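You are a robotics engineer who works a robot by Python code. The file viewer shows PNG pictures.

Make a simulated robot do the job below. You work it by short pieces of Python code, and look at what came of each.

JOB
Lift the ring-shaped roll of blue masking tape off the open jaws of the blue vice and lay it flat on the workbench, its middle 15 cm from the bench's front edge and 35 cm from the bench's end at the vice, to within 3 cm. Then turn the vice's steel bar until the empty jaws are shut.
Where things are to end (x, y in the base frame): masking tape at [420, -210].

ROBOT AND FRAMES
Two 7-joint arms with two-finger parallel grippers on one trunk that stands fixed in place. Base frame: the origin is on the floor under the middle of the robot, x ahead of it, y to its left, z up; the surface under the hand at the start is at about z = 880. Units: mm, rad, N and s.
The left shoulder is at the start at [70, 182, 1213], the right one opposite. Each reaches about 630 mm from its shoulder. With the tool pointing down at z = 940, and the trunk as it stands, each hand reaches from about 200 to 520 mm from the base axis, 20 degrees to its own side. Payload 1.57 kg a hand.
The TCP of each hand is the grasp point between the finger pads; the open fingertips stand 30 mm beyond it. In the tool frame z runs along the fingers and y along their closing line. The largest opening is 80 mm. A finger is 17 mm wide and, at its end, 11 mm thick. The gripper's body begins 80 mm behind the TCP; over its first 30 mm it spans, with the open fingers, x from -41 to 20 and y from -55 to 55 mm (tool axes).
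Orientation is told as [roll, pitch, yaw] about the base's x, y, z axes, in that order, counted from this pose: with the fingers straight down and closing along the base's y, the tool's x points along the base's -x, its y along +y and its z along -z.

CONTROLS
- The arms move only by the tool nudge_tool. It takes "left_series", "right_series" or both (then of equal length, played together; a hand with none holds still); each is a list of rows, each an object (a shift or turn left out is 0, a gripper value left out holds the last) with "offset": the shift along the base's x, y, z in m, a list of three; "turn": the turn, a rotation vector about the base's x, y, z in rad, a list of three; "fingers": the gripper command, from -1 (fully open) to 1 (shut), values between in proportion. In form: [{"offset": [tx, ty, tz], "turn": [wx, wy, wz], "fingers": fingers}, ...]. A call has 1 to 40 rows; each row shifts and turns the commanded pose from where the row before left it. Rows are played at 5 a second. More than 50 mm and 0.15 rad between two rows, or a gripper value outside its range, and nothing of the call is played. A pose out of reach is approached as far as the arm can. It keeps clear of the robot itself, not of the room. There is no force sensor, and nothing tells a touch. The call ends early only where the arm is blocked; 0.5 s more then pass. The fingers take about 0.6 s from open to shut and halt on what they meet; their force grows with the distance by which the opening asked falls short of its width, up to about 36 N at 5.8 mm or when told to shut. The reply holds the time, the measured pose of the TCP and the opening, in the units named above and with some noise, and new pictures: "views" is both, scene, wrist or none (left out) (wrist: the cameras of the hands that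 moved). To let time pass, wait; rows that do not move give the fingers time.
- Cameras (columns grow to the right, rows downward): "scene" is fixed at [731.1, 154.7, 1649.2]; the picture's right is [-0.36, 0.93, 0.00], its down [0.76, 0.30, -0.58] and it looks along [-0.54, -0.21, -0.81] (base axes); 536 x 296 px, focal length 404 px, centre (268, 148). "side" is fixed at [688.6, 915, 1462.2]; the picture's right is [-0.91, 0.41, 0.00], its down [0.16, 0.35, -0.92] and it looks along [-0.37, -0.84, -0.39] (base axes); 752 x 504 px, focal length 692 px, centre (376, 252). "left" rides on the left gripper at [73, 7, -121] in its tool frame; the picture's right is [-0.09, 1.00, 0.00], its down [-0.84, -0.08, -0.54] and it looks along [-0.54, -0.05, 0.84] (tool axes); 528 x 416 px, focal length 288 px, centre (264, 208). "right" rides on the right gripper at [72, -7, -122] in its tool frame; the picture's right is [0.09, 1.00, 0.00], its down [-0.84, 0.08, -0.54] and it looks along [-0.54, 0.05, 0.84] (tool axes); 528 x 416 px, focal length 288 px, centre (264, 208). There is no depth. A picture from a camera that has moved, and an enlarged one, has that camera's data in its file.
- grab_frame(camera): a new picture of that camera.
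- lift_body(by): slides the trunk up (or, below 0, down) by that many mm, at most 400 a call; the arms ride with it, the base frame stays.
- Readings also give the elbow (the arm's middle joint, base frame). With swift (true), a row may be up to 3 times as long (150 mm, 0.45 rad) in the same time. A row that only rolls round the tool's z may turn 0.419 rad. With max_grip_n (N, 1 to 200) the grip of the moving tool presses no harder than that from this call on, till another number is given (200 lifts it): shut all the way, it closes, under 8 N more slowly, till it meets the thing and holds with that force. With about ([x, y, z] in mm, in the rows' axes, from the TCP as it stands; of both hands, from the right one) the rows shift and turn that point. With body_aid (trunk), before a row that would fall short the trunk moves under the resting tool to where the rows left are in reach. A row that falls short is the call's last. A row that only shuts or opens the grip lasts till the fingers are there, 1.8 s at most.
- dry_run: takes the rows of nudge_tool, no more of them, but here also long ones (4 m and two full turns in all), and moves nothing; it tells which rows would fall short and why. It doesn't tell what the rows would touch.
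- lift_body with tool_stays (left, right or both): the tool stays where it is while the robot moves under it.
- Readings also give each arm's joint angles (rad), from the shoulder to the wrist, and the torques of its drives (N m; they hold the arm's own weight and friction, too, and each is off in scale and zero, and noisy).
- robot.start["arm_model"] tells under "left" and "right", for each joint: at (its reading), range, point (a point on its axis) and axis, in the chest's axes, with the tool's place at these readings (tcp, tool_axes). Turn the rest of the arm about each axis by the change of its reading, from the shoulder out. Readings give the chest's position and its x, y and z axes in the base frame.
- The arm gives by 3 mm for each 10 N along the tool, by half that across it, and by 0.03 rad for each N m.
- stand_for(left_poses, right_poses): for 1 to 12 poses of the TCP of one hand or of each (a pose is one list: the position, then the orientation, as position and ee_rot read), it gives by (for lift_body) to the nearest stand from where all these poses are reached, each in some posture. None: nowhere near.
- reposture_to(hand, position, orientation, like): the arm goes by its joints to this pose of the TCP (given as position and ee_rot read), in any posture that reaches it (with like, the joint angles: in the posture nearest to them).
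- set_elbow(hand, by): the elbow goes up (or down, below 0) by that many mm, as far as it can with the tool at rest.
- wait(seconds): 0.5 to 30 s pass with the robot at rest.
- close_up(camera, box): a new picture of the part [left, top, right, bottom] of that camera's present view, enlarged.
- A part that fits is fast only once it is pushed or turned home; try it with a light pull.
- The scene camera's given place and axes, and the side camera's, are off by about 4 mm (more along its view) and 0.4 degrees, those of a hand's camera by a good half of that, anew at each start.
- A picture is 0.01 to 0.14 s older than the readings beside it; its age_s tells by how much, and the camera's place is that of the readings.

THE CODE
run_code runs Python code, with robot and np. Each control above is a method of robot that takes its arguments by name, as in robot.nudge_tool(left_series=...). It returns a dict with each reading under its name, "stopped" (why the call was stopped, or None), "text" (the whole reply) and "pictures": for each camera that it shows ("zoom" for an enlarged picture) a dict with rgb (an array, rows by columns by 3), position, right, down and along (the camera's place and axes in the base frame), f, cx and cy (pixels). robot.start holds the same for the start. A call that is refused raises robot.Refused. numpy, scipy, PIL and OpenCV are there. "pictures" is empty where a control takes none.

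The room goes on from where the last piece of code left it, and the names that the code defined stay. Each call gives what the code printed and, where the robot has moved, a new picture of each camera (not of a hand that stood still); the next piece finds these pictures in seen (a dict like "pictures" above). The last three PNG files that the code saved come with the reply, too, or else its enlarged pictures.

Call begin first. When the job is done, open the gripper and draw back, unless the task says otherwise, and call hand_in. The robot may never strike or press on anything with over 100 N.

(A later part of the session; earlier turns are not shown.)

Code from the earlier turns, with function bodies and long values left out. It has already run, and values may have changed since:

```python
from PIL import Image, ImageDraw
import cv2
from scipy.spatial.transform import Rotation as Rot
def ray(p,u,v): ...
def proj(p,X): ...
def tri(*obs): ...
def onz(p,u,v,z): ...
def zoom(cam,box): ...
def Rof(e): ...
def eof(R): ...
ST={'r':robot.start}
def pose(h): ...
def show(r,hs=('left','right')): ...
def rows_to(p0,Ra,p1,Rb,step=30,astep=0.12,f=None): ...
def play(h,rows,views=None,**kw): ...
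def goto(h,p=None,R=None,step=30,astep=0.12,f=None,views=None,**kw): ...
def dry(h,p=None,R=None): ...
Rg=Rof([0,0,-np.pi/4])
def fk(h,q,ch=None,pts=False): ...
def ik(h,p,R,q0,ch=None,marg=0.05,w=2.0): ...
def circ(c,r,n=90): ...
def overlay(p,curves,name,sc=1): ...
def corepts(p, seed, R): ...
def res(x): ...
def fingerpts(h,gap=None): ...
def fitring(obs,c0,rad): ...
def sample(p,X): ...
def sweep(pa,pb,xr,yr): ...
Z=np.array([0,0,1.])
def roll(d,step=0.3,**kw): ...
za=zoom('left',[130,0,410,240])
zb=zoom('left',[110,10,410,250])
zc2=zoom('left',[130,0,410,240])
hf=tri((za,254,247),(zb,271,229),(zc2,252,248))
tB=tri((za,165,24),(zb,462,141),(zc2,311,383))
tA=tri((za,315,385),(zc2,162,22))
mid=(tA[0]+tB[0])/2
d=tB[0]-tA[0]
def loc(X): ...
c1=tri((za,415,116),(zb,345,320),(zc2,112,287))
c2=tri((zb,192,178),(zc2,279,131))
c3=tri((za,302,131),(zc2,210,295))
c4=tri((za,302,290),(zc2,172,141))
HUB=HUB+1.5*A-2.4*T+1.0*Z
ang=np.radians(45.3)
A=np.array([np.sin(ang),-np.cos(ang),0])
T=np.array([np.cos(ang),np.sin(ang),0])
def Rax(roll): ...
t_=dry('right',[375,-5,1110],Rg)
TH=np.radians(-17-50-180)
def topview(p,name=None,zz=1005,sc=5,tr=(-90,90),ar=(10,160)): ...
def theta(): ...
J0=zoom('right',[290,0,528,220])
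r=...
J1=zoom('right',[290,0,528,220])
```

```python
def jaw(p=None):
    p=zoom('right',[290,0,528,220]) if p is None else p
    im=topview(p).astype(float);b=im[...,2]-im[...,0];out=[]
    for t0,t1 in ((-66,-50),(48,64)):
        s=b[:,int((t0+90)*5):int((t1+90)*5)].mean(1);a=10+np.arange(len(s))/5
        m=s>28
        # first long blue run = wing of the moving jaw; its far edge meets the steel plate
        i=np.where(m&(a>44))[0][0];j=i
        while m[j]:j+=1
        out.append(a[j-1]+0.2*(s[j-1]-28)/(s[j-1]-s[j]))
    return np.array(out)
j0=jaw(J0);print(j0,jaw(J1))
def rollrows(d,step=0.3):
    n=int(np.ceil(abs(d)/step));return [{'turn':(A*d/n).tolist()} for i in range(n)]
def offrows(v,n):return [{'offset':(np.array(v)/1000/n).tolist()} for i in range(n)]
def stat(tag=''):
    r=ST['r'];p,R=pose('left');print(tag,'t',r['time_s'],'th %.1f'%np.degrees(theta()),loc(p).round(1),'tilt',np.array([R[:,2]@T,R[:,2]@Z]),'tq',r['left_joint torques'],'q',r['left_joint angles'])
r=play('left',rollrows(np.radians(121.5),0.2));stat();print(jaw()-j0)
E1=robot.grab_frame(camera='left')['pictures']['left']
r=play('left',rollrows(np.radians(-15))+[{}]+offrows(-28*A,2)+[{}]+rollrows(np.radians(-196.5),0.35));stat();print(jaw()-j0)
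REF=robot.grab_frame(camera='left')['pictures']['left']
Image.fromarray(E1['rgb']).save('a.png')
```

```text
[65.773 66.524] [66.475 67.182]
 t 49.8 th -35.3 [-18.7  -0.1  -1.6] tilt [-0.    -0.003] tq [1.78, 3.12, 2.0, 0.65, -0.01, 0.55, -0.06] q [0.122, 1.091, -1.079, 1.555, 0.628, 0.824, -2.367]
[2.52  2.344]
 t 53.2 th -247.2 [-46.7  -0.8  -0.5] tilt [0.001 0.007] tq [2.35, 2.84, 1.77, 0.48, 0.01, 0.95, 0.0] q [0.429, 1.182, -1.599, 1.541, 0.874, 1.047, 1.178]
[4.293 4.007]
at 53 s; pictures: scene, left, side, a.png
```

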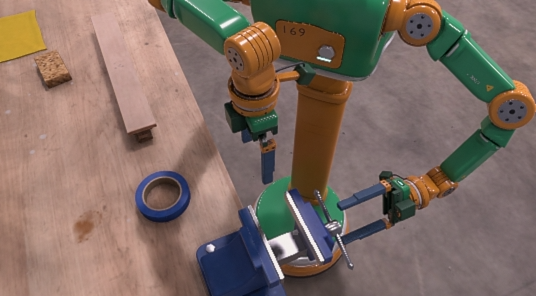

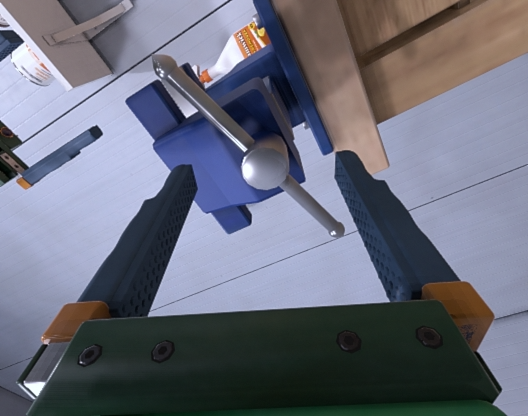

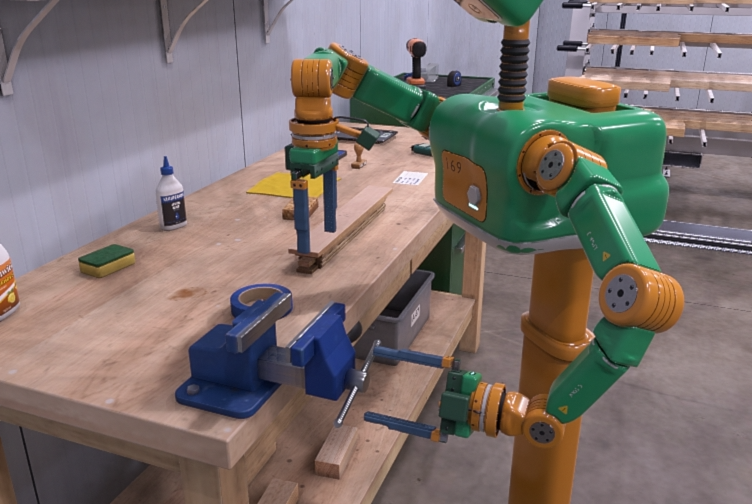

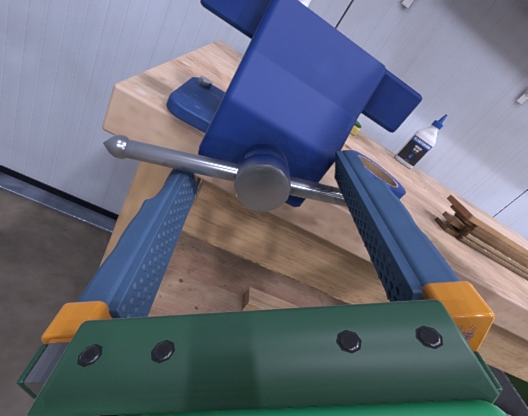

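```python
def gap(p=None,full=False):
    p=zoom('right',[290,0,528,220]) if p is None else p
    im=topview(p,ar=(10,170)).astype(float);b=im[...,2]-im[...,0];out=[]
    for t0,t1 in ((-66,-54),(46,60)):
        s=b[:,int((t0+90)*5):int((t1+90)*5)].mean(1);a=10+np.arange(len(s))/5
        m=s>28
        i=np.where(m&(a>44))[0][0];j=i
        while m[j]:j+=1
        e1=a[j-1]+0.2*(s[j-1]-28)/(s[j-1]-s[j])
        j=int((156-10)*5)
        while m[j]:j-=1
        e2=a[j+1]-0.2*(s[j+1]-28)/(s[j+1]-s[j])
        out.append((e1,e2))
    out=np.array(out)
    return out if full else (out[:,1]-out[:,0])
print(gap(J0,True),gap(J0),gap(J1))
for k in range(3):
    J=zoom('right',[290,0,528,220]);print(gap(J,True).ravel(),gap(J),J['position'],J['along'])
topview(J,'a.png',ar=(10,170))
def frontview(p,adv,name=None,sc=2.5):
    ts,zs_=np.meshgrid(np.arange(-100,100,1/sc),np.arange(100,-100,-1/sc))
    X=(HUB+adv*A)[None,None]+ts[...,None]*T+zs_[...,None]*Z
    uv=proj(p,X.reshape(-1,3)).reshape(*ts.shape,2).astype(np.float32)-.5
    im=cv2.remap(p['rgb'],uv[...,0],uv[...,1],cv2.INTER_CUBIC)
    if name:Image.fromarray(im).save(name)
    return im
frontview(REF,2.3,'b.png')
```

```text
[[ 65.741 147.501]
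 [ 66.497 147.781]] [81.76  81.285] [80.928 80.464]
[ 70.066 149.123  70.537 149.169] [79.057 78.632] [ 320.8   39.3 1231.1] [ 0.416 -0.349 -0.84 ]
[ 70.096 149.082  70.56  149.135] [78.986 78.575] [ 320.8   39.3 1231.1] [ 0.416 -0.349 -0.84 ]
[ 70.099 149.081  70.564 149.12 ] [78.982 78.556] [ 320.8   39.3 1231.1] [ 0.416 -0.349 -0.84 ]
at 53 s; pictures: a.png, b.png
```

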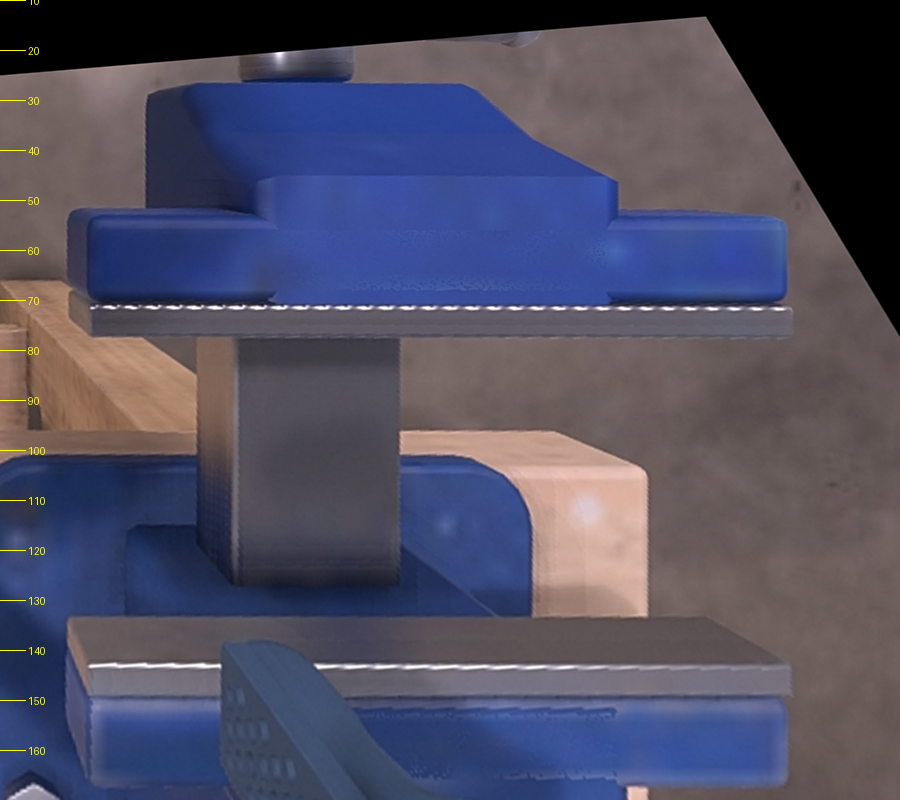

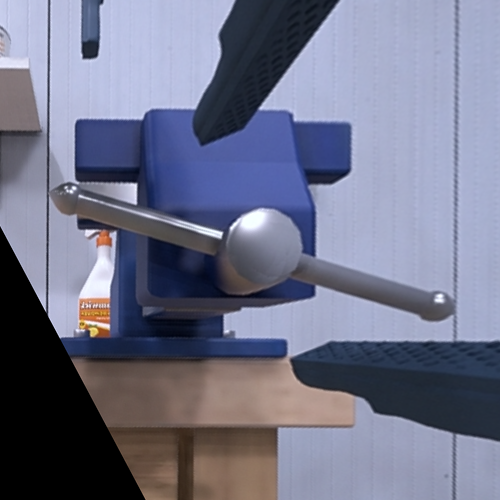

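```python
G0=gap(J0).mean();SHUT=13.5
REFV=frontview(REF,2.7).astype(np.float32).mean(2)
def barangle(adv):
    p=robot.grab_frame(camera='left')['pictures']['left'];im=frontview(p,adv).astype(np.float32).mean(2)
    # match the patch of each ball end of the bar, as seen in the reference
    out=[]
    for (u,v) in ((435,305),(68,198)):
        tp=REFV[v-16:v+17,u-30:u+20] if u>250 else REFV[v-16:v+17,u-20:u+30]
        u0=u-30 if u>250 else u-20
        x0,x1,y0,y1=max(0,u0-40),min(500,u0+90),v-76,v+77
        m=cv2.matchTemplate(im[y0:y1,x0:x1],tp,cv2.TM_CCOEFF_NORMED);_,sc_,_,l=cv2.minMaxLoc(m)
        out.append(((l[0]+x0-u0)/2.5,-(l[1]+y0-(v-16))/2.5,sc_))
    return np.array(out)
THS=np.radians(-247);LOG=[]
def fixpose(target,th,gain=0.6):
    p,R=pose('left');dp=(target-p)*gain;w=Rot.from_matrix(Rax(th)@R.T).as_rotvec()*gain
    assert np.linalg.norm(dp)<15 and np.linalg.norm(w)<0.1,(dp,w)
    return dp,w
def cycle():
    g=gap().mean();adv=G0-g
    b=barangle(adv)
    if np.abs(b[0,:2]).max()>9 or b[0,2]<0.5:
        print('bar not as expected',b);return False
    p,R=pose('left');tgt=HUB+(adv-46)*A
    along=(tgt-p)@A
    dp,w=fixpose(tgt-along*A,THS)
    rows=[{'offset':((dp+along*A)/1000).tolist(),'turn':w.tolist()}]+offrows(29*A,2)+[{}]
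    rr=rollrows(np.radians(211.5),0.28)
    for x in rr:x['offset']=(2.5*A/1000/len(rr)).tolist()
    r=play('left',rows+rr)
    th=np.degrees(theta());g2=gap().mean();tq=r['left_joint torques'][6];l=loc(pose('left')[0])
    LOG.append((r['time_s'],g2-SHUT,g-g2,th,tq))
    print('t %.0f gap %.1f step %.2f th %.1f tq %.2f'%LOG[-1],'tcp rel',(l-[G0-g2,0,0]).round(1),'bar',b.round(1).tolist())
    if r['stopped'] or abs(th+35.5)>3 or abs(tq)>0.6 or not 1.8<g-g2<3.4:
        print('check');return False
    r=play('left',rollrows(np.radians(-15))+[{}]+offrows(-29*A,2)+[{}]+rollrows(np.radians(-196.5),0.35))
    return not r['stopped']
for k in range(3):
    if not cycle():break
stat()
```

```text
t 57 gap 62.3 step 2.94 th -35.1 tq -0.10 tcp rel [-17.9   0.5  -0.7] bar [[0.0, 0.0, 1.0], [0.0, 0.0, 1.0]]
t 65 gap 59.3 step 3.09 th -35.3 tq 0.01 tcp rel [-15.   -1.2  -1.9] bar [[0.8, 2.0, 1.0], [0.8, -1.2, 0.8]]
t 73 gap 56.4 step 2.95 th -35.3 tq 0.03 tcp rel [-18.3   0.3   0. ] bar [[0.8, 1.6, 1.0], [0.0, -0.4, 0.8]]
 t 76.7 th -246.8 [-35.4   0.8   0. ] tilt [-0.007  0.   ] tq [3.05, 3.05, 1.9, 0.82, 0.01, 0.91, 0.03] q [0.272, 1.155, -1.34, 1.539, 0.759, 0.948, 1.25]
at 77 s; pictures: scene, left, side, 105_zoom.png, 107_zoom.png, 110_zoom.png
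```

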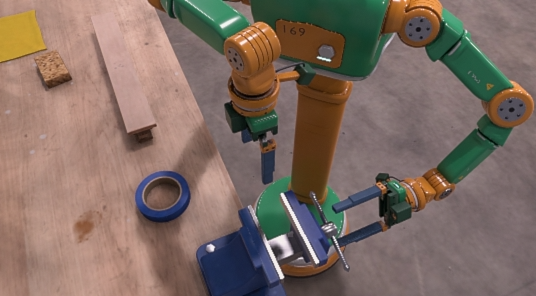

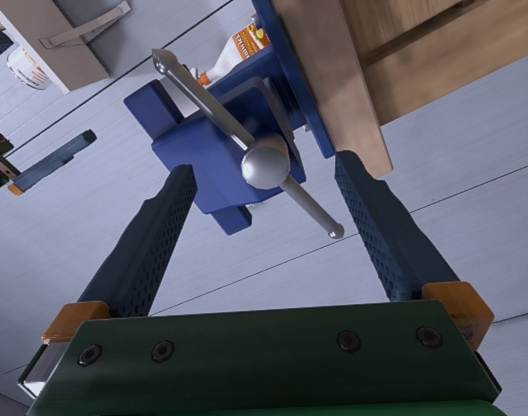

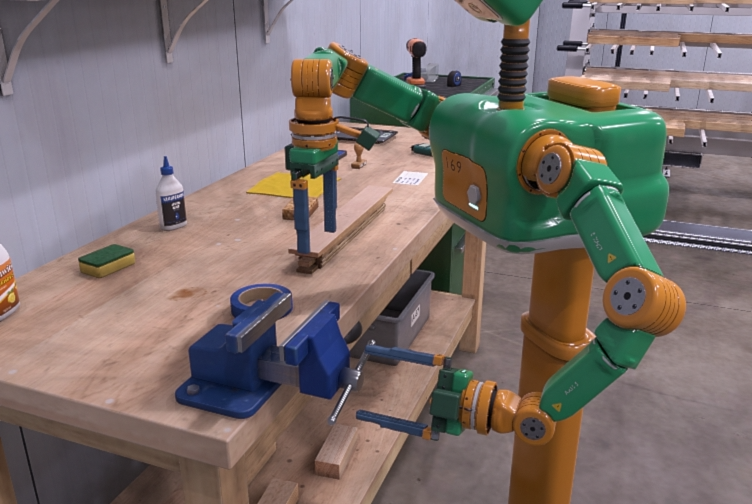

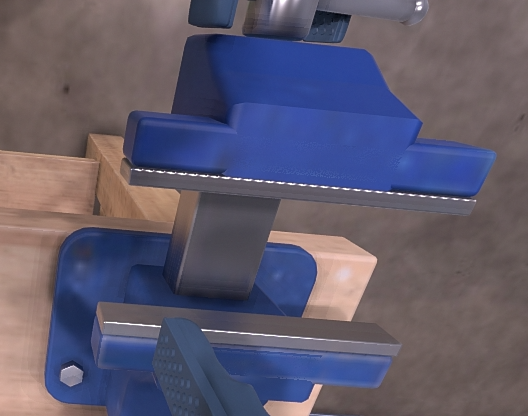

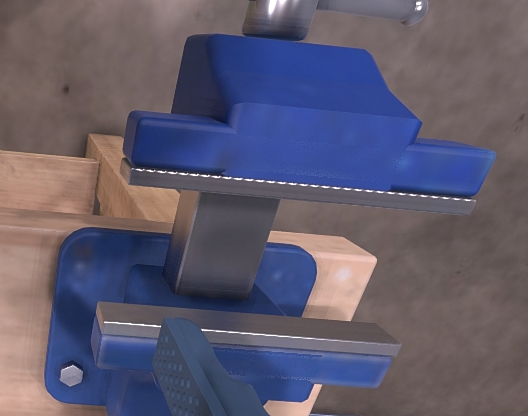

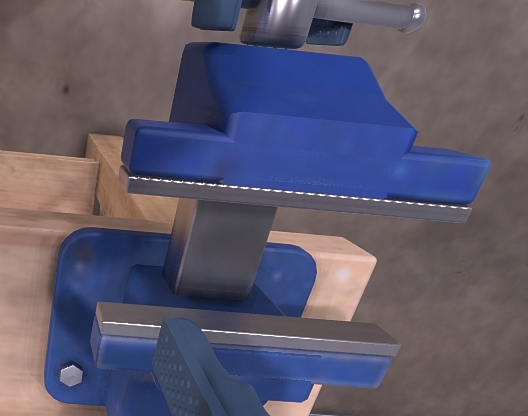

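```python
for k in range(8):
    if not cycle():break
stat()
topview(zoom('right',[290,0,528,220]),'a.png',ar=(10,170),sc=4)
```

```text
t 81 gap 53.4 step 3.02 th -35.1 tq -0.05 tcp rel [-18.5  -1.7  -0.7] bar [[-0.8, 2.8, 1.0], [-0.8, -1.6, 0.8]]
t 88 gap 50.6 step 2.68 th -35.3 tq 0.00 tcp rel [-18.1  -0.4  -0.6] bar [[-0.4, 2.0, 1.0], [-0.4, 1.2, 0.8]]
t 96 gap 47.6 step 2.88 th -35.0 tq -0.04 tcp rel [-17.   -2.4  -0.4] bar [[0.8, 0.0, 1.0], [0.0, 0.0, 0.8]]
t 103 gap 44.5 step 3.00 th -35.0 tq -0.08 tcp rel [-17.5   0.2   0.7] bar [[-0.4, 2.0, 1.0], [-1.2, 0.0, 0.9]]
t 111 gap 41.4 step 3.07 th -35.3 tq 0.00 tcp rel [-16.8  -1.6  -0.7] bar [[1.6, 2.4, 1.0], [0.4, -1.2, 0.9]]
t 118 gap 38.3 step 3.24 th -35.2 tq -0.05 tcp rel [-17.9  -1.4  -1.4] bar [[0.4, 1.6, 1.0], [0.4, 0.4, 0.8]]
t 126 gap 35.7 step 2.81 th -35.1 tq -0.02 tcp rel [-16.4  -0.2  -0.4] bar [[1.2, 2.0, 1.0], [-0.4, -2.0, 0.8]]
t 134 gap 32.7 step 2.98 th -35.3 tq -0.04 tcp rel [-19.5   0.5   0.6] bar [[-2.4, 0.4, 1.0], [-2.0, -1.2, 1.0]]
 t 137.5 th -246.8 [-14.1  -0.7   2.7] tilt [ 0.    -0.004] tq [2.53, 2.62, 2.46, 1.42, 0.13, 0.85, -0.01] q [-0.028, 1.031, -0.834, 1.574, 0.45, 0.744, 1.445]
at 137 s; pictures: scene, left, side, a.png
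```

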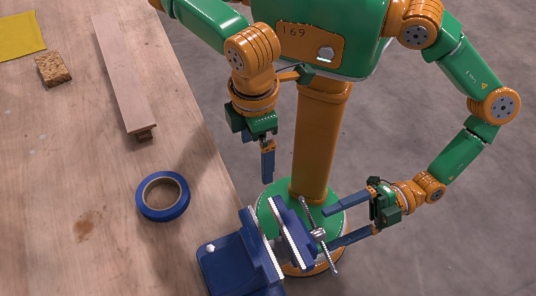

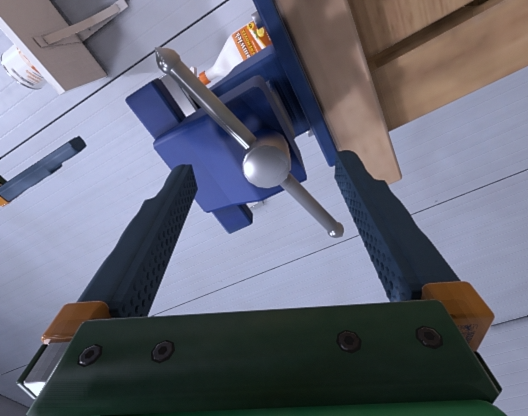

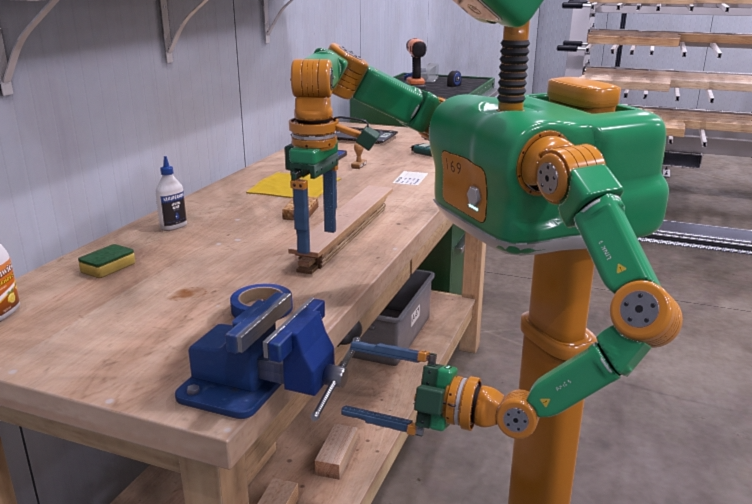

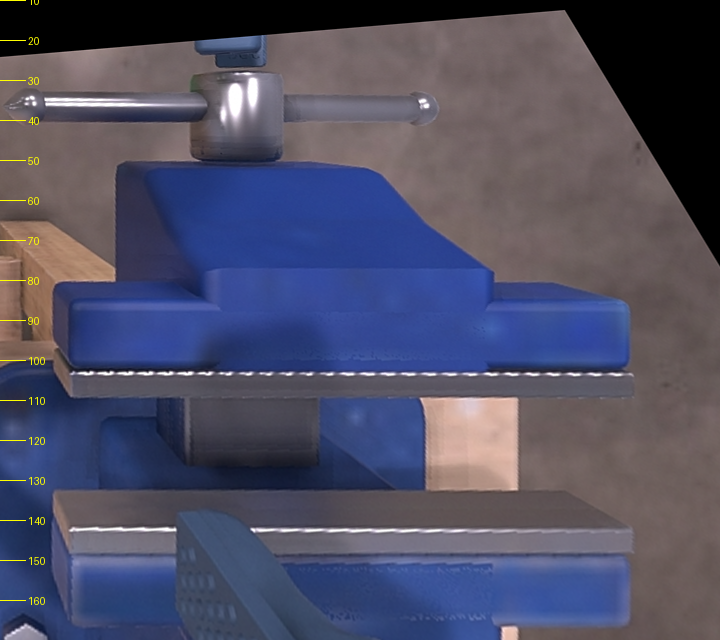

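```python
while gap().mean()-SHUT>7.5:
    if not cycle():break
stat()
topview(zoom('right',[290,0,528,220]),'a.png',ar=(50,170),sc=5)
```

```text
t 142 gap 29.6 step 3.13 th -35.3 tq -0.08 tcp rel [-17.6  -1.   -0.2] bar [[-0.4, 5.2, 1.0], [-1.6, 0.0, 0.8]]
t 149 gap 26.4 step 3.08 th -35.2 tq -0.02 tcp rel [-19.1  -2.4   1.6] bar [[0.8, 1.2, 1.0], [1.2, 0.8, 0.9]]
t 157 gap 23.5 step 2.97 th -34.9 tq 0.00 tcp rel [-16.5  -0.1   0.7] bar [[1.6, 2.4, 1.0], [0.8, -0.8, 0.8]]
t 164 gap 20.7 step 3.01 th -35.1 tq -0.02 tcp rel [-16.9  -1.2   0. ] bar [[-0.4, 2.8, 1.0], [-0.4, -2.0, 0.6]]
t 172 gap 17.7 step 2.97 th -35.5 tq -0.05 tcp rel [-19.1  -1.3   0.4] bar [[-0.8, 3.6, 1.0], [-1.2, -2.0, 0.7]]
bar not as expected [[11.6   -5.2    0.351]
 [ 8.4    0.8    0.45 ]]
 t 175.2 th -246.9 [ 2.9 -0.  -0.6] tilt [ 0.001 -0.002] tq [2.15, 2.85, 2.66, 1.59, 0.11, 0.74, -0.01] q [-0.03, 0.949, -0.756, 1.545, 0.323, 0.691, 1.536]
at 175 s; pictures: scene, left, side, a.png
```

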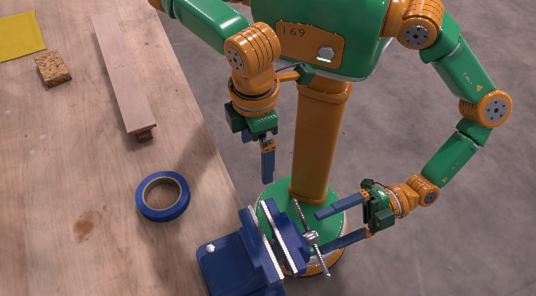

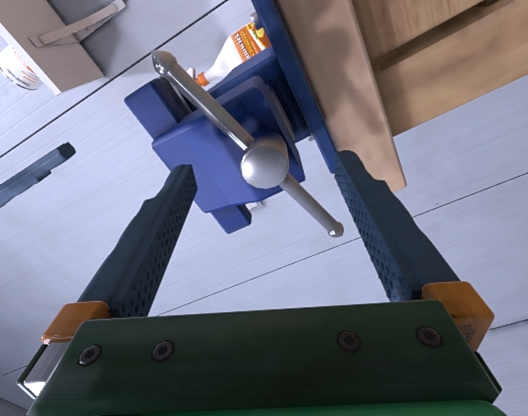

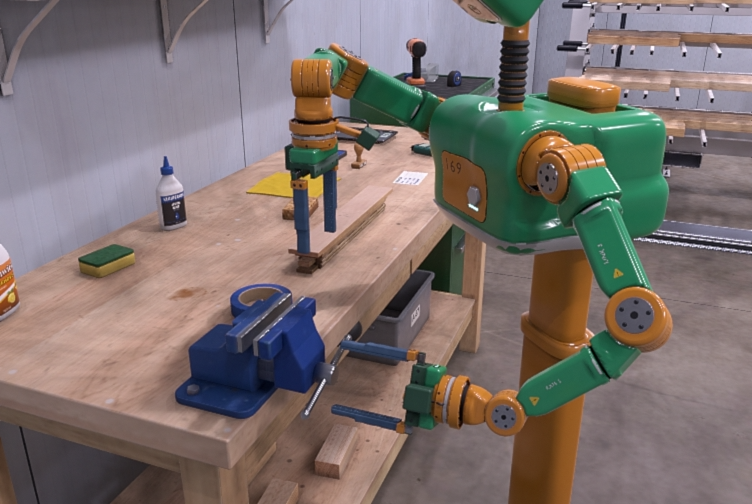

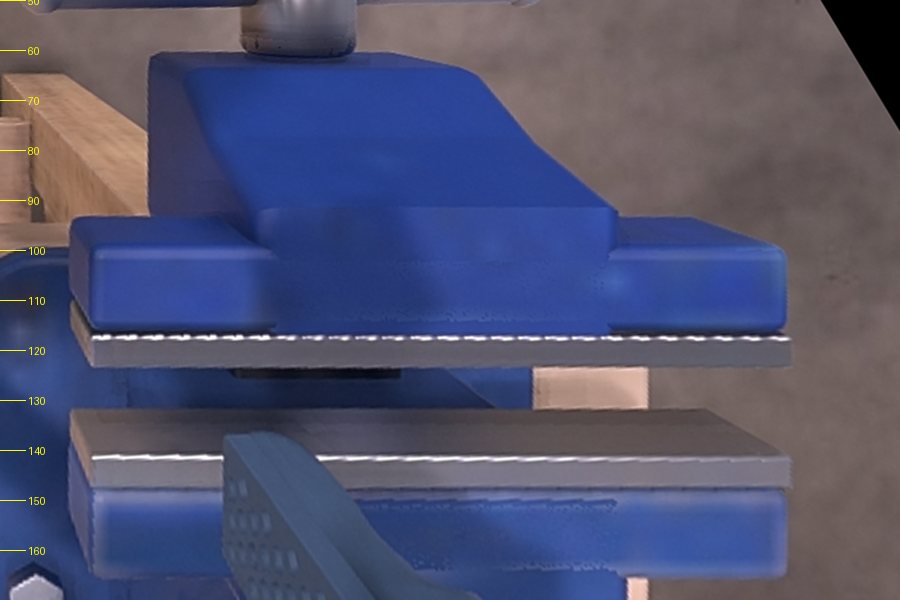

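```python
adv=G0-gap().mean();print(adv)
p=robot.grab_frame(camera='left')['pictures']['left']
now=frontview(p,adv);Image.fromarray(np.hstack([frontview(REF,2.7),now])).save('a.png')
print(barangle(adv))
```

```text
17.811177169231385
[[12.    -5.2    0.376]
 [ 8.     1.2    0.45 ]]
at 175 s; pictures: a.png
```

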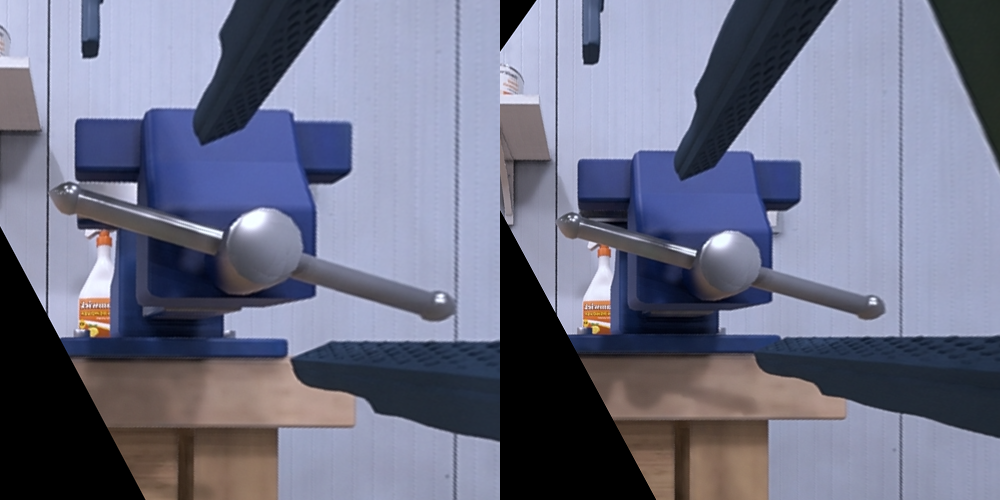

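```python
print('old',gap(full=True))
def gap(p=None,full=False):
    p=zoom('right',[290,0,528,220]) if p is None else p
    im=topview(p,ar=(10,170)).astype(float);b=im[...,2]-im[...,0];out=[]
    prior=LOG[-1][1]+SHUT
    for t0,t1 in ((-66,-54),(46,60)):
        s=b[:,int((t0+90)*5):int((t1+90)*5)].mean(1);a=10+np.arange(len(s))/5
        m=s>28
        j=int((156-10)*5);assert m[j]
        while m[j]:j-=1
        e2=a[j+1]-0.2*(s[j+1]-28)/(s[j+1]-s[j])
        j=int((e2-prior-6-10)*5);assert m[j]
        while m[j]:j+=1
        e1=a[j-1]+0.2*(s[j-1]-28)/(s[j-1]-s[j])
        out.append((e1,e2))
    out=np.array(out)
    return out if full else (out[:,1]-out[:,0])
print('new',gap(full=True),gap()-SHUT)
while gap().mean()-SHUT>7.5:
    if not cycle():break
stat()
topview(zoom('right',[290,0,528,220]),'a.png',ar=(70,170),sc=5)
```

```text
old [[ 50.69  147.4  ]
 [116.324 147.442]]
new [[116.158 147.42 ]
 [116.292 147.482]] [17.631 17.534]
t 179 gap 14.7 step 2.97 th -35.3 tq 0.04 tcp rel [-17.2  -1.   -1.2] bar [[-0.4, 2.4, 1.0], [0.0, -0.4, 0.7]]
t 187 gap 11.8 step 2.99 th -35.0 tq -0.06 tcp rel [-19.2  -0.9   1. ] bar [[-1.6, 0.0, 1.0], [-0.8, 0.4, 0.6]]
t 194 gap 9.0 step 2.77 th -34.9 tq -0.04 tcp rel [-17.2  -1.5   2.1] bar [[0.4, 2.8, 1.0], [-0.4, -2.4, 0.6]]
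t 202 gap 6.0 step 2.90 th -34.9 tq -0.13 tcp rel [-18.1  -1.7   0.5] bar [[2.4, 5.2, 1.0], [0.0, -2.4, 0.6]]
 t 205.5 th -246.8 [14.9 -1.2  0.2] tilt [ 0.001 -0.006] tq [2.4, 2.73, 2.37, 1.76, 0.23, 0.76, 0.04] q [-0.023, 0.895, -0.709, 1.545, 0.232, 0.637, 1.599]
at 205 s; pictures: scene, left, side, a.png
```

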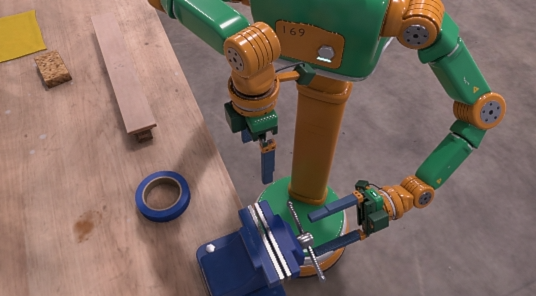

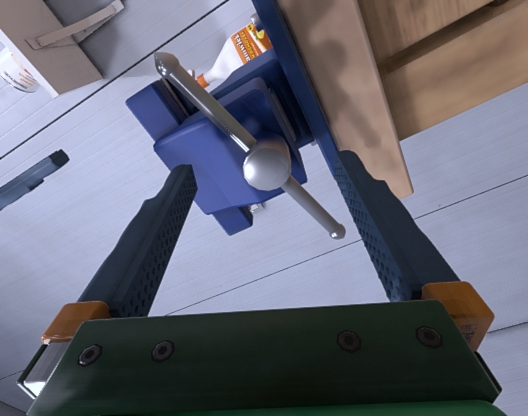

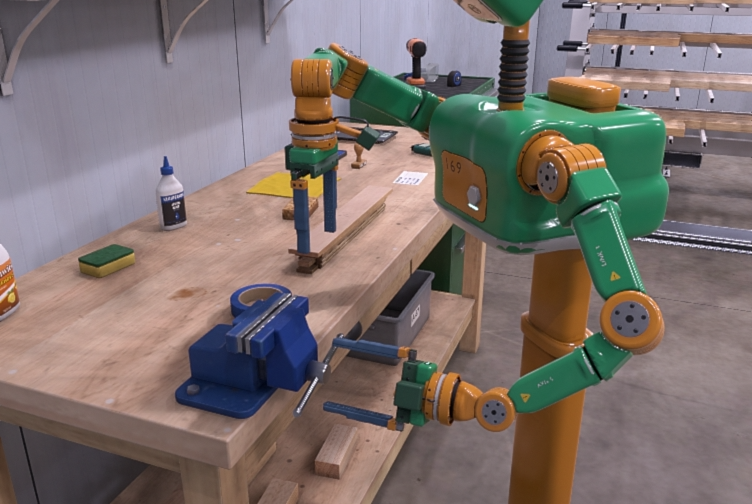

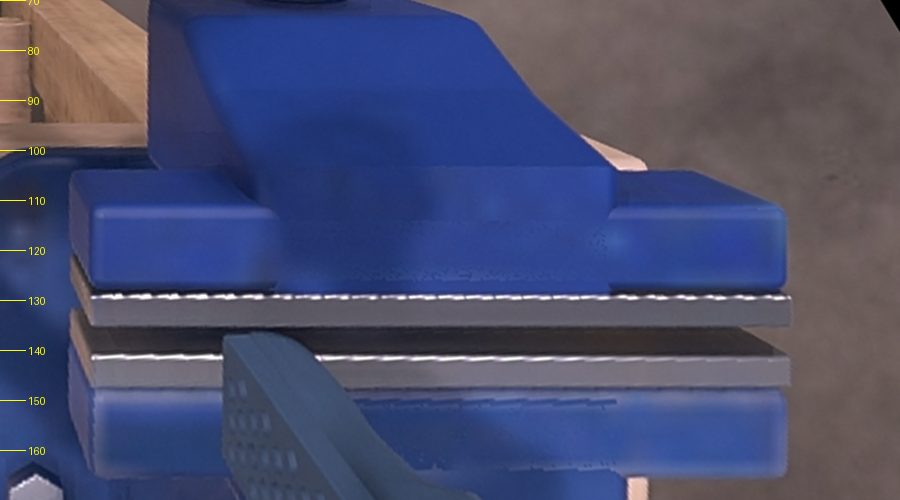

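```python
ok=cycle()
def insert():
    g=gap().mean();adv=G0-g;b=barangle(adv);print('gap',g-SHUT,b.round(1).tolist())
    assert np.abs(b[0,:2]).max()<9 and b[0,2]>0.5
    p,R=pose('left');tgt=HUB+(adv-46)*A;along=(tgt-p)@A
    dp,w=fixpose(tgt-along*A,THS)
    play('left',[{'offset':((dp+along*A)/1000).tolist(),'turn':w.tolist()}]+offrows(30*A,2)+[{}]);stat('in')
if ok:
    insert()
    r=play('left',rollrows(np.radians(31.5+90),0.2));stat();print(gap()-SHUT)
    topview(zoom('right',[290,0,528,220]),'a.png',ar=(110,170),sc=6)
```

```text
t 210 gap 3.1 step 2.68 th -35.2 tq 0.05 tcp rel [-16.8   0.1   0.6] bar [[1.6, 2.0, 1.0], [0.8, -1.6, 0.7]]
gap 2.9502303767691416 [[0.4, 1.6, 1.0], [0.4, 0.4, 0.7]]
in t 214.3 th -246.7 [48.2 -0.4  0.5] tilt [0.001 0.003] tq [2.92, 2.6, 2.51, 2.07, 0.28, 0.69, -0.01] q [0.089, 0.791, -0.749, 1.48, 0.166, 0.576, 1.641]
STOPPED stopped in row 9 (left hand): the arm was blocked; the commanded pose is now the measured one
 t 216.5 th -205.0 [50.2 -6.5  0.7] tilt [-0.002  0.01 ] tq [3.16, 2.14, 1.66, 2.05, 0.68, 0.69, 0.48] q [0.005, 0.716, -0.595, 1.489, -0.07, 0.569, 1.072]
[2.779 2.72 ]
at 216 s; pictures: scene, left, side, a.png
```

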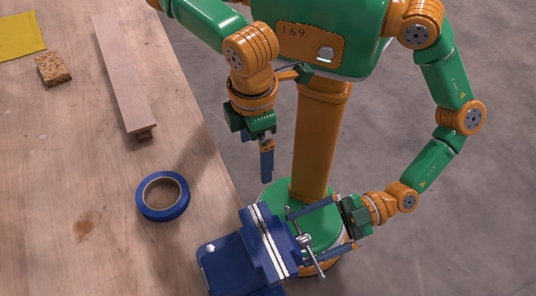

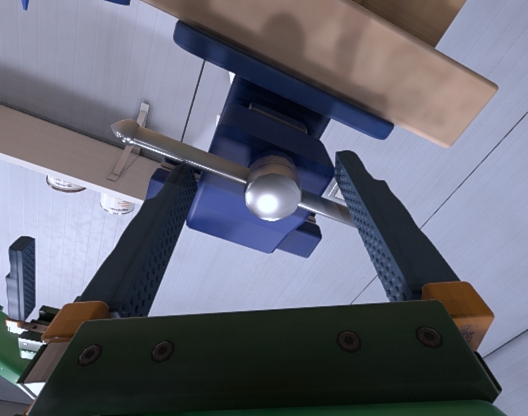

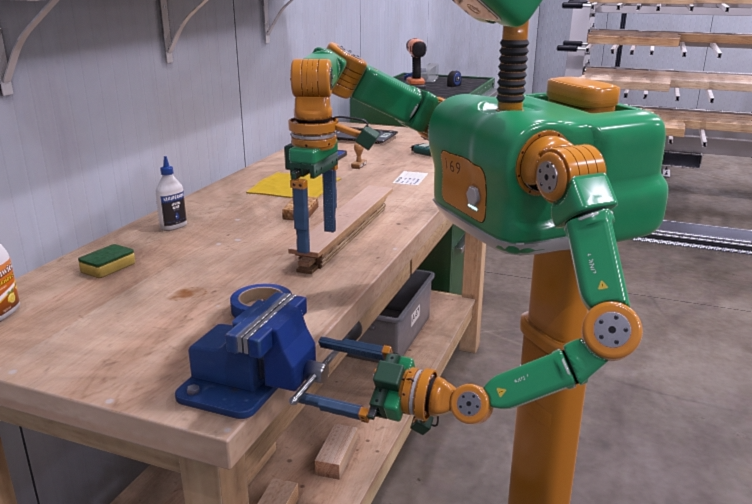

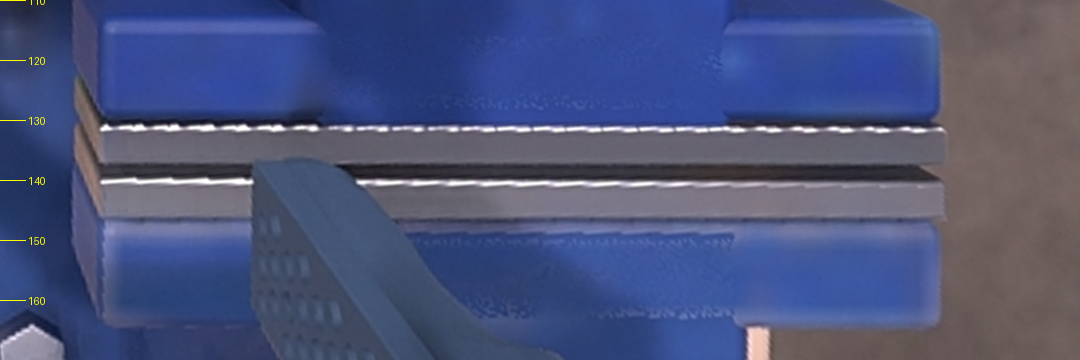

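```python
print(r['text'])
z=zoom('side',[215,280,395,430]);z=zoom('scene',[235,185,375,296]);z=zoom('left',[100,80,380,300])
```

```text
time_s: 216.5
left_position: [405.5, 108.3, 927.7]
left_ee_rot: [-1.595, -1.134, 0.811]
left_finger_gap: 79.9
left_joint angles: [0.005, 0.716, -0.595, 1.489, -0.07, 0.569, 1.072]
left_joint torques: [3.16, 2.14, 1.66, 2.05, 0.68, 0.69, 0.48]
left_elbow: [87.3, 318.2, 1025.7]
right_position: [374.2, -9.2, 1111.4]
right_ee_rot: [0.002, 0.001, -0.792]
right_finger_gap: 79.9
right_joint angles: [2.073, 0.093, -1.763, 1.243, -1.056, 1.606, -1.241]
right_joint torques: [5.72, 1.07, 2.68, -1.1, 0.02, -0.02, -0.03]
right_elbow: [266.3, -179.6, 1302.5]
left joints allow a turn about the tool's z of: [4.712, -2.618]
trunk travel left (down, up): [-838.0, 102.0]
chest position: [2.3, -1.7, 1200.4]
chest axes: [[1.0, 0.0, -0.0017], [0.0, 1.0, 0.0003], [0.0017, -0.0003, 1.0]]
stopped in row 9 (left hand): the arm was blocked; the commanded pose is now the measured one
at 216 s; pictures: 235_zoom.png, 236_zoom.png, 237_zoom.png
```

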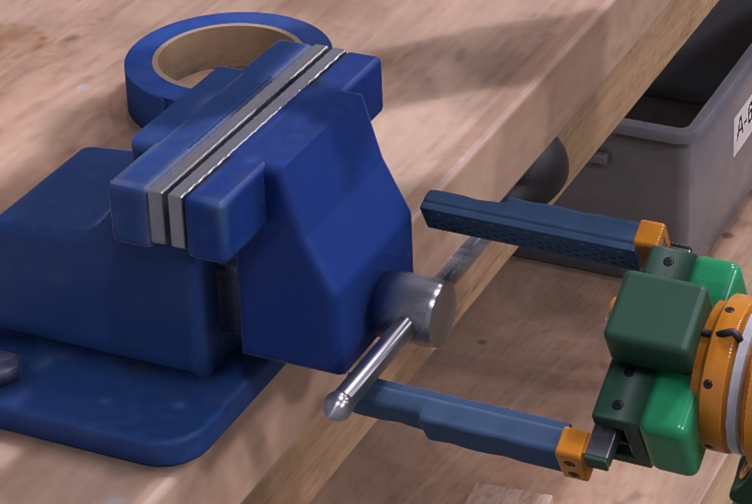

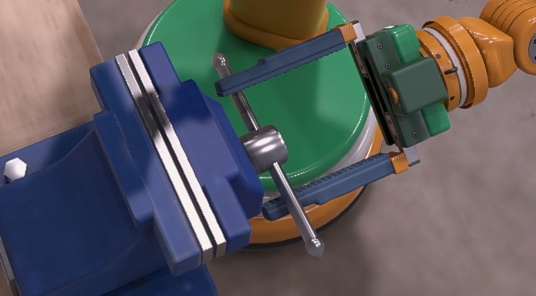

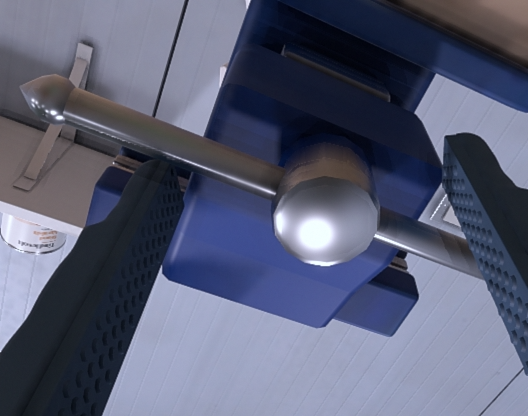

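```python
adv=65.3
r=play('left',rollrows(np.radians(-18),0.1));stat('back')
p,R=pose('left');tgt=HUB+(adv-21)*A-0.5*T
r=play('left',offrows(tgt-p,2)+[{}]);stat('centred')
F1=robot.grab_frame(camera='left')['pictures']['left'];frontview(F1,adv,'a.png',sc=4)
th0=np.degrees(theta());cmd=th0
for k in range(16):
    r=play('left',[{'turn':(A*np.radians(2)).tolist()},{}]);cmd+=2
    print('cmd %.1f th %.1f'%(cmd,np.degrees(theta())),loc(pose('left')[0]).round(1),r['left_joint torques'][4:])
    if r['stopped'] or abs(r['left_joint torques'][6])>0.9 or cmd-np.degrees(theta())>4:break
print(gap()-SHUT)
F2=robot.grab_frame(camera='left')['pictures']['left'];frontview(F2,adv,'b.png',sc=4)
```

```text
back t 217.7 th -216.1 [49.9 -2.5  0.3] tilt [0.001 0.007] tq [3.61, 2.34, 2.0, 2.2, 0.31, 0.68, 0.03] q [0.03, 0.738, -0.641, 1.489, 0.005, 0.56, 1.216]
centred t 218.4 th -216.1 [44.2  0.7 -0.1] tilt [0.001 0.007] tq [3.69, 2.0, 2.17, 1.81, 0.25, 0.7, 0.02] q [0.017, 0.756, -0.632, 1.489, 0.012, 0.579, 1.218]
cmd -214.1 th -214.0 [43.8  0.5 -1.2] [0.27, 0.66, -0.04]
cmd -212.1 th -211.9 [44.7  0.3 -0.6] [0.25, 0.66, -0.02]
cmd -210.1 th -210.1 [44.9 -0.6 -1.4] [0.29, 0.81, 0.05]
cmd -208.1 th -208.2 [43.6  0.5 -0.7] [0.24, 0.76, 0.0]
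cmd -206.1 th -206.1 [44.5 -0.8  0.8] [0.25, 0.67, 0.0]
cmd -204.1 th -204.1 [44.1 -0.4 -0.2] [0.31, 0.61, 0.04]
cmd -202.1 th -201.9 [44.1 -0.7  0. ] [0.23, 0.63, -0.01]
cmd -200.1 th -200.1 [43.  -0.5  1.2] [0.28, 0.77, -0.04]
cmd -198.1 th -198.8 [43.  -0.7  0.8] [0.23, 1.38, -0.51]
cmd -196.1 th -198.8 [43.1 -0.7  0.8] [-0.34, 1.59, -1.34]
[2.827 2.861]
at 225 s; pictures: scene, right, left, side, a.png, b.png
```

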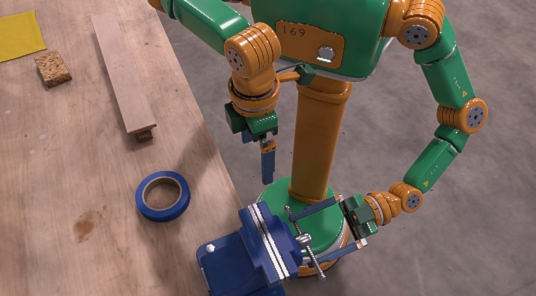

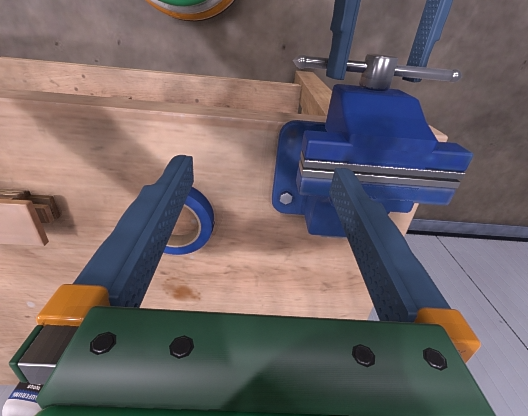

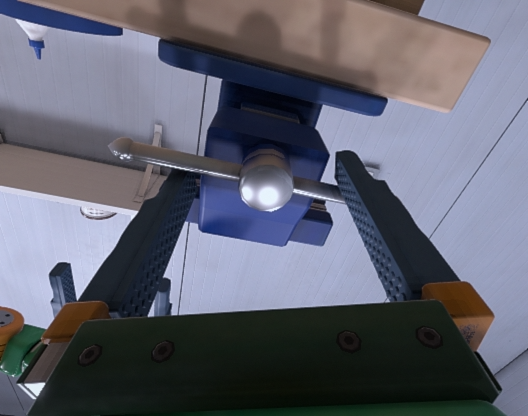

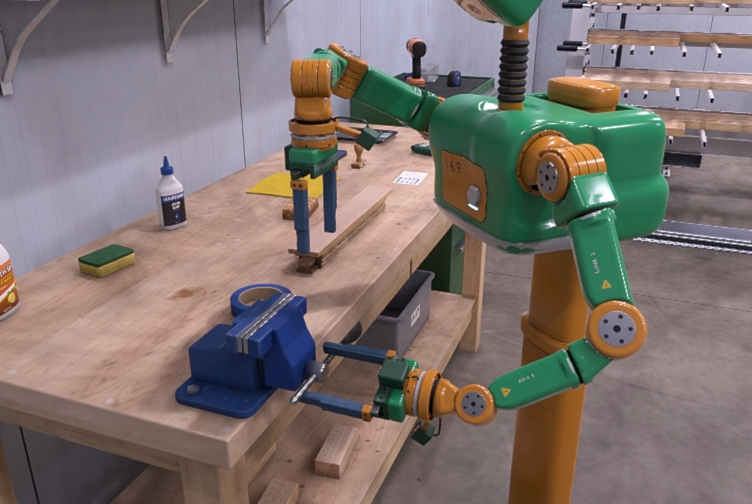

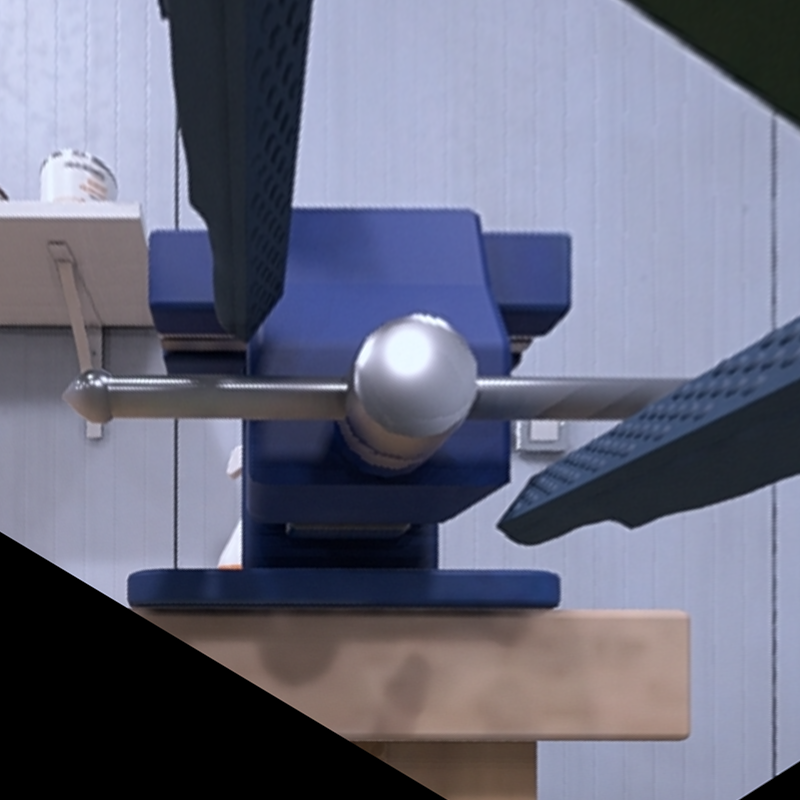

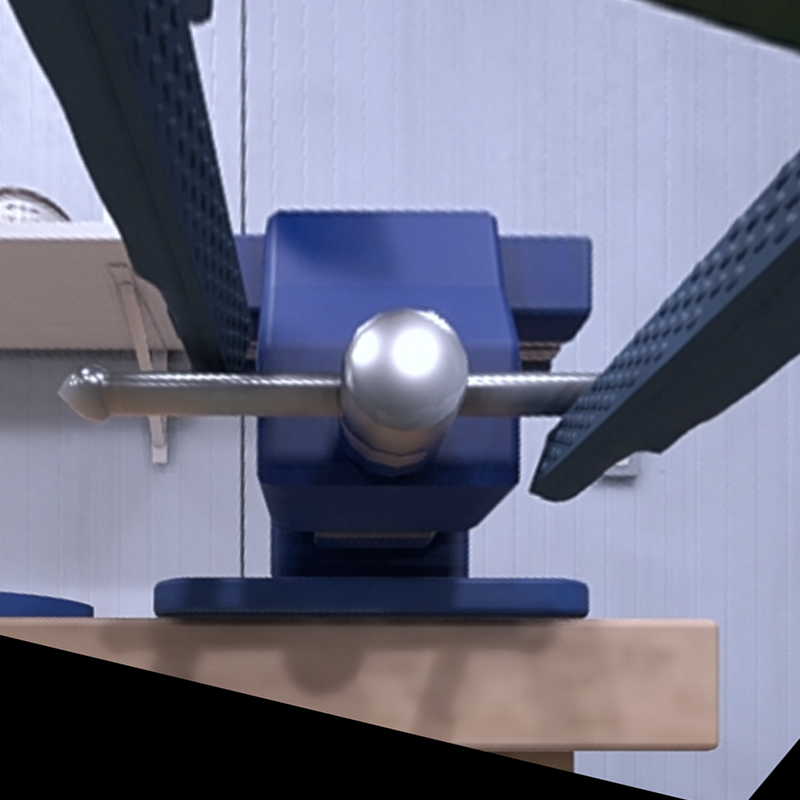

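```python
r=play('left',rollrows(np.radians(-18),0.1)+[{}]+offrows(-40*A,3)+offrows(-70*A,3));stat('out')
# right camera straight above the slit
p,R=pose('right');cam=np.array(zoom('right',[290,0,528,220])['position']);da=139-loc(cam)[0];print(da)
tgt=p+da*A+[0,0,-25];print(tgt,dry('right',tgt))
```

```text
out t 227.9 th -214.0 [-66.9  -1.   -1.7] tilt [0.003 0.007] tq [1.67, 2.98, 2.14, 1.43, 0.32, 0.74, -0.02] q [-0.424, 0.955, -0.363, 1.525, 0.101, 0.894, 1.11]
101.53730514373474
[ 448.073  -77.621 1084.5  ] every row is in reach
at 228 s; pictures: scene, left, side, 255_zoom.png
```

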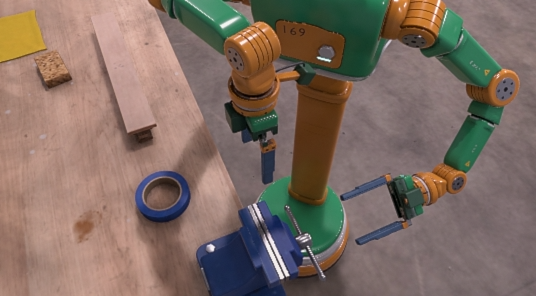

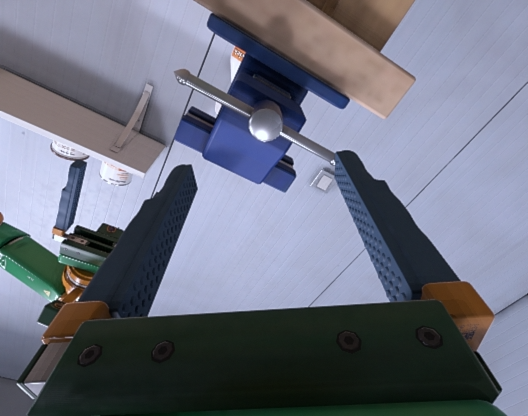

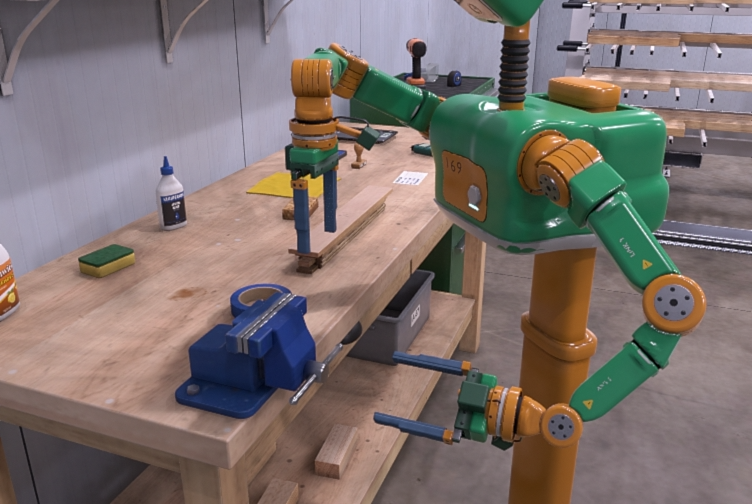

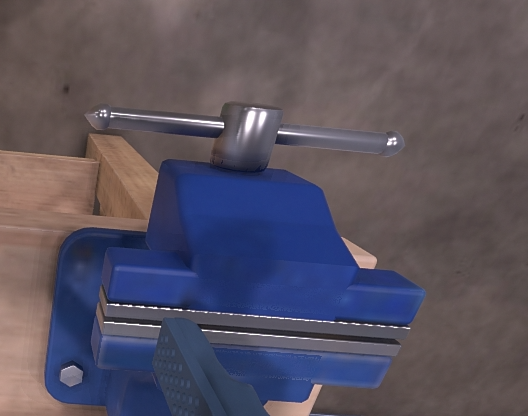

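```python
r=goto('right',tgt+20*T,None,step=20);show(r,['right'])
p=robot.grab_frame(camera='right')['pictures']['right'];print(loc(p['position']))
c=proj(p,HUB+139*A+[0,0,77]);print(c)
z=zoom('right',[max(0,int(c[0])-140),0,min(528,int(c[0])+150),150]);topview(z,'a.png',ar=(125,170),sc=8,tr=(-75,75),zz=1003)
Image.fromarray(z['rgb']).save('b.png')
```

```text
t 230.1 stopped None
right [463.1, -66.2, 1085.5] [0.0, -0.001, -0.79] gap 79.9 q [1.88, -0.033, -1.84, 0.531, -1.18, 1.698, -1.805] tq [7.9, 0.73, 1.87, -0.58, 0.04, 0.01, 0.06] elb [279.4, -150.6, 1260.2]
[141.861 -96.158 277.8  ]
[425.974  31.817]
at 230 s; pictures: scene, right, side, a.png, b.png
```

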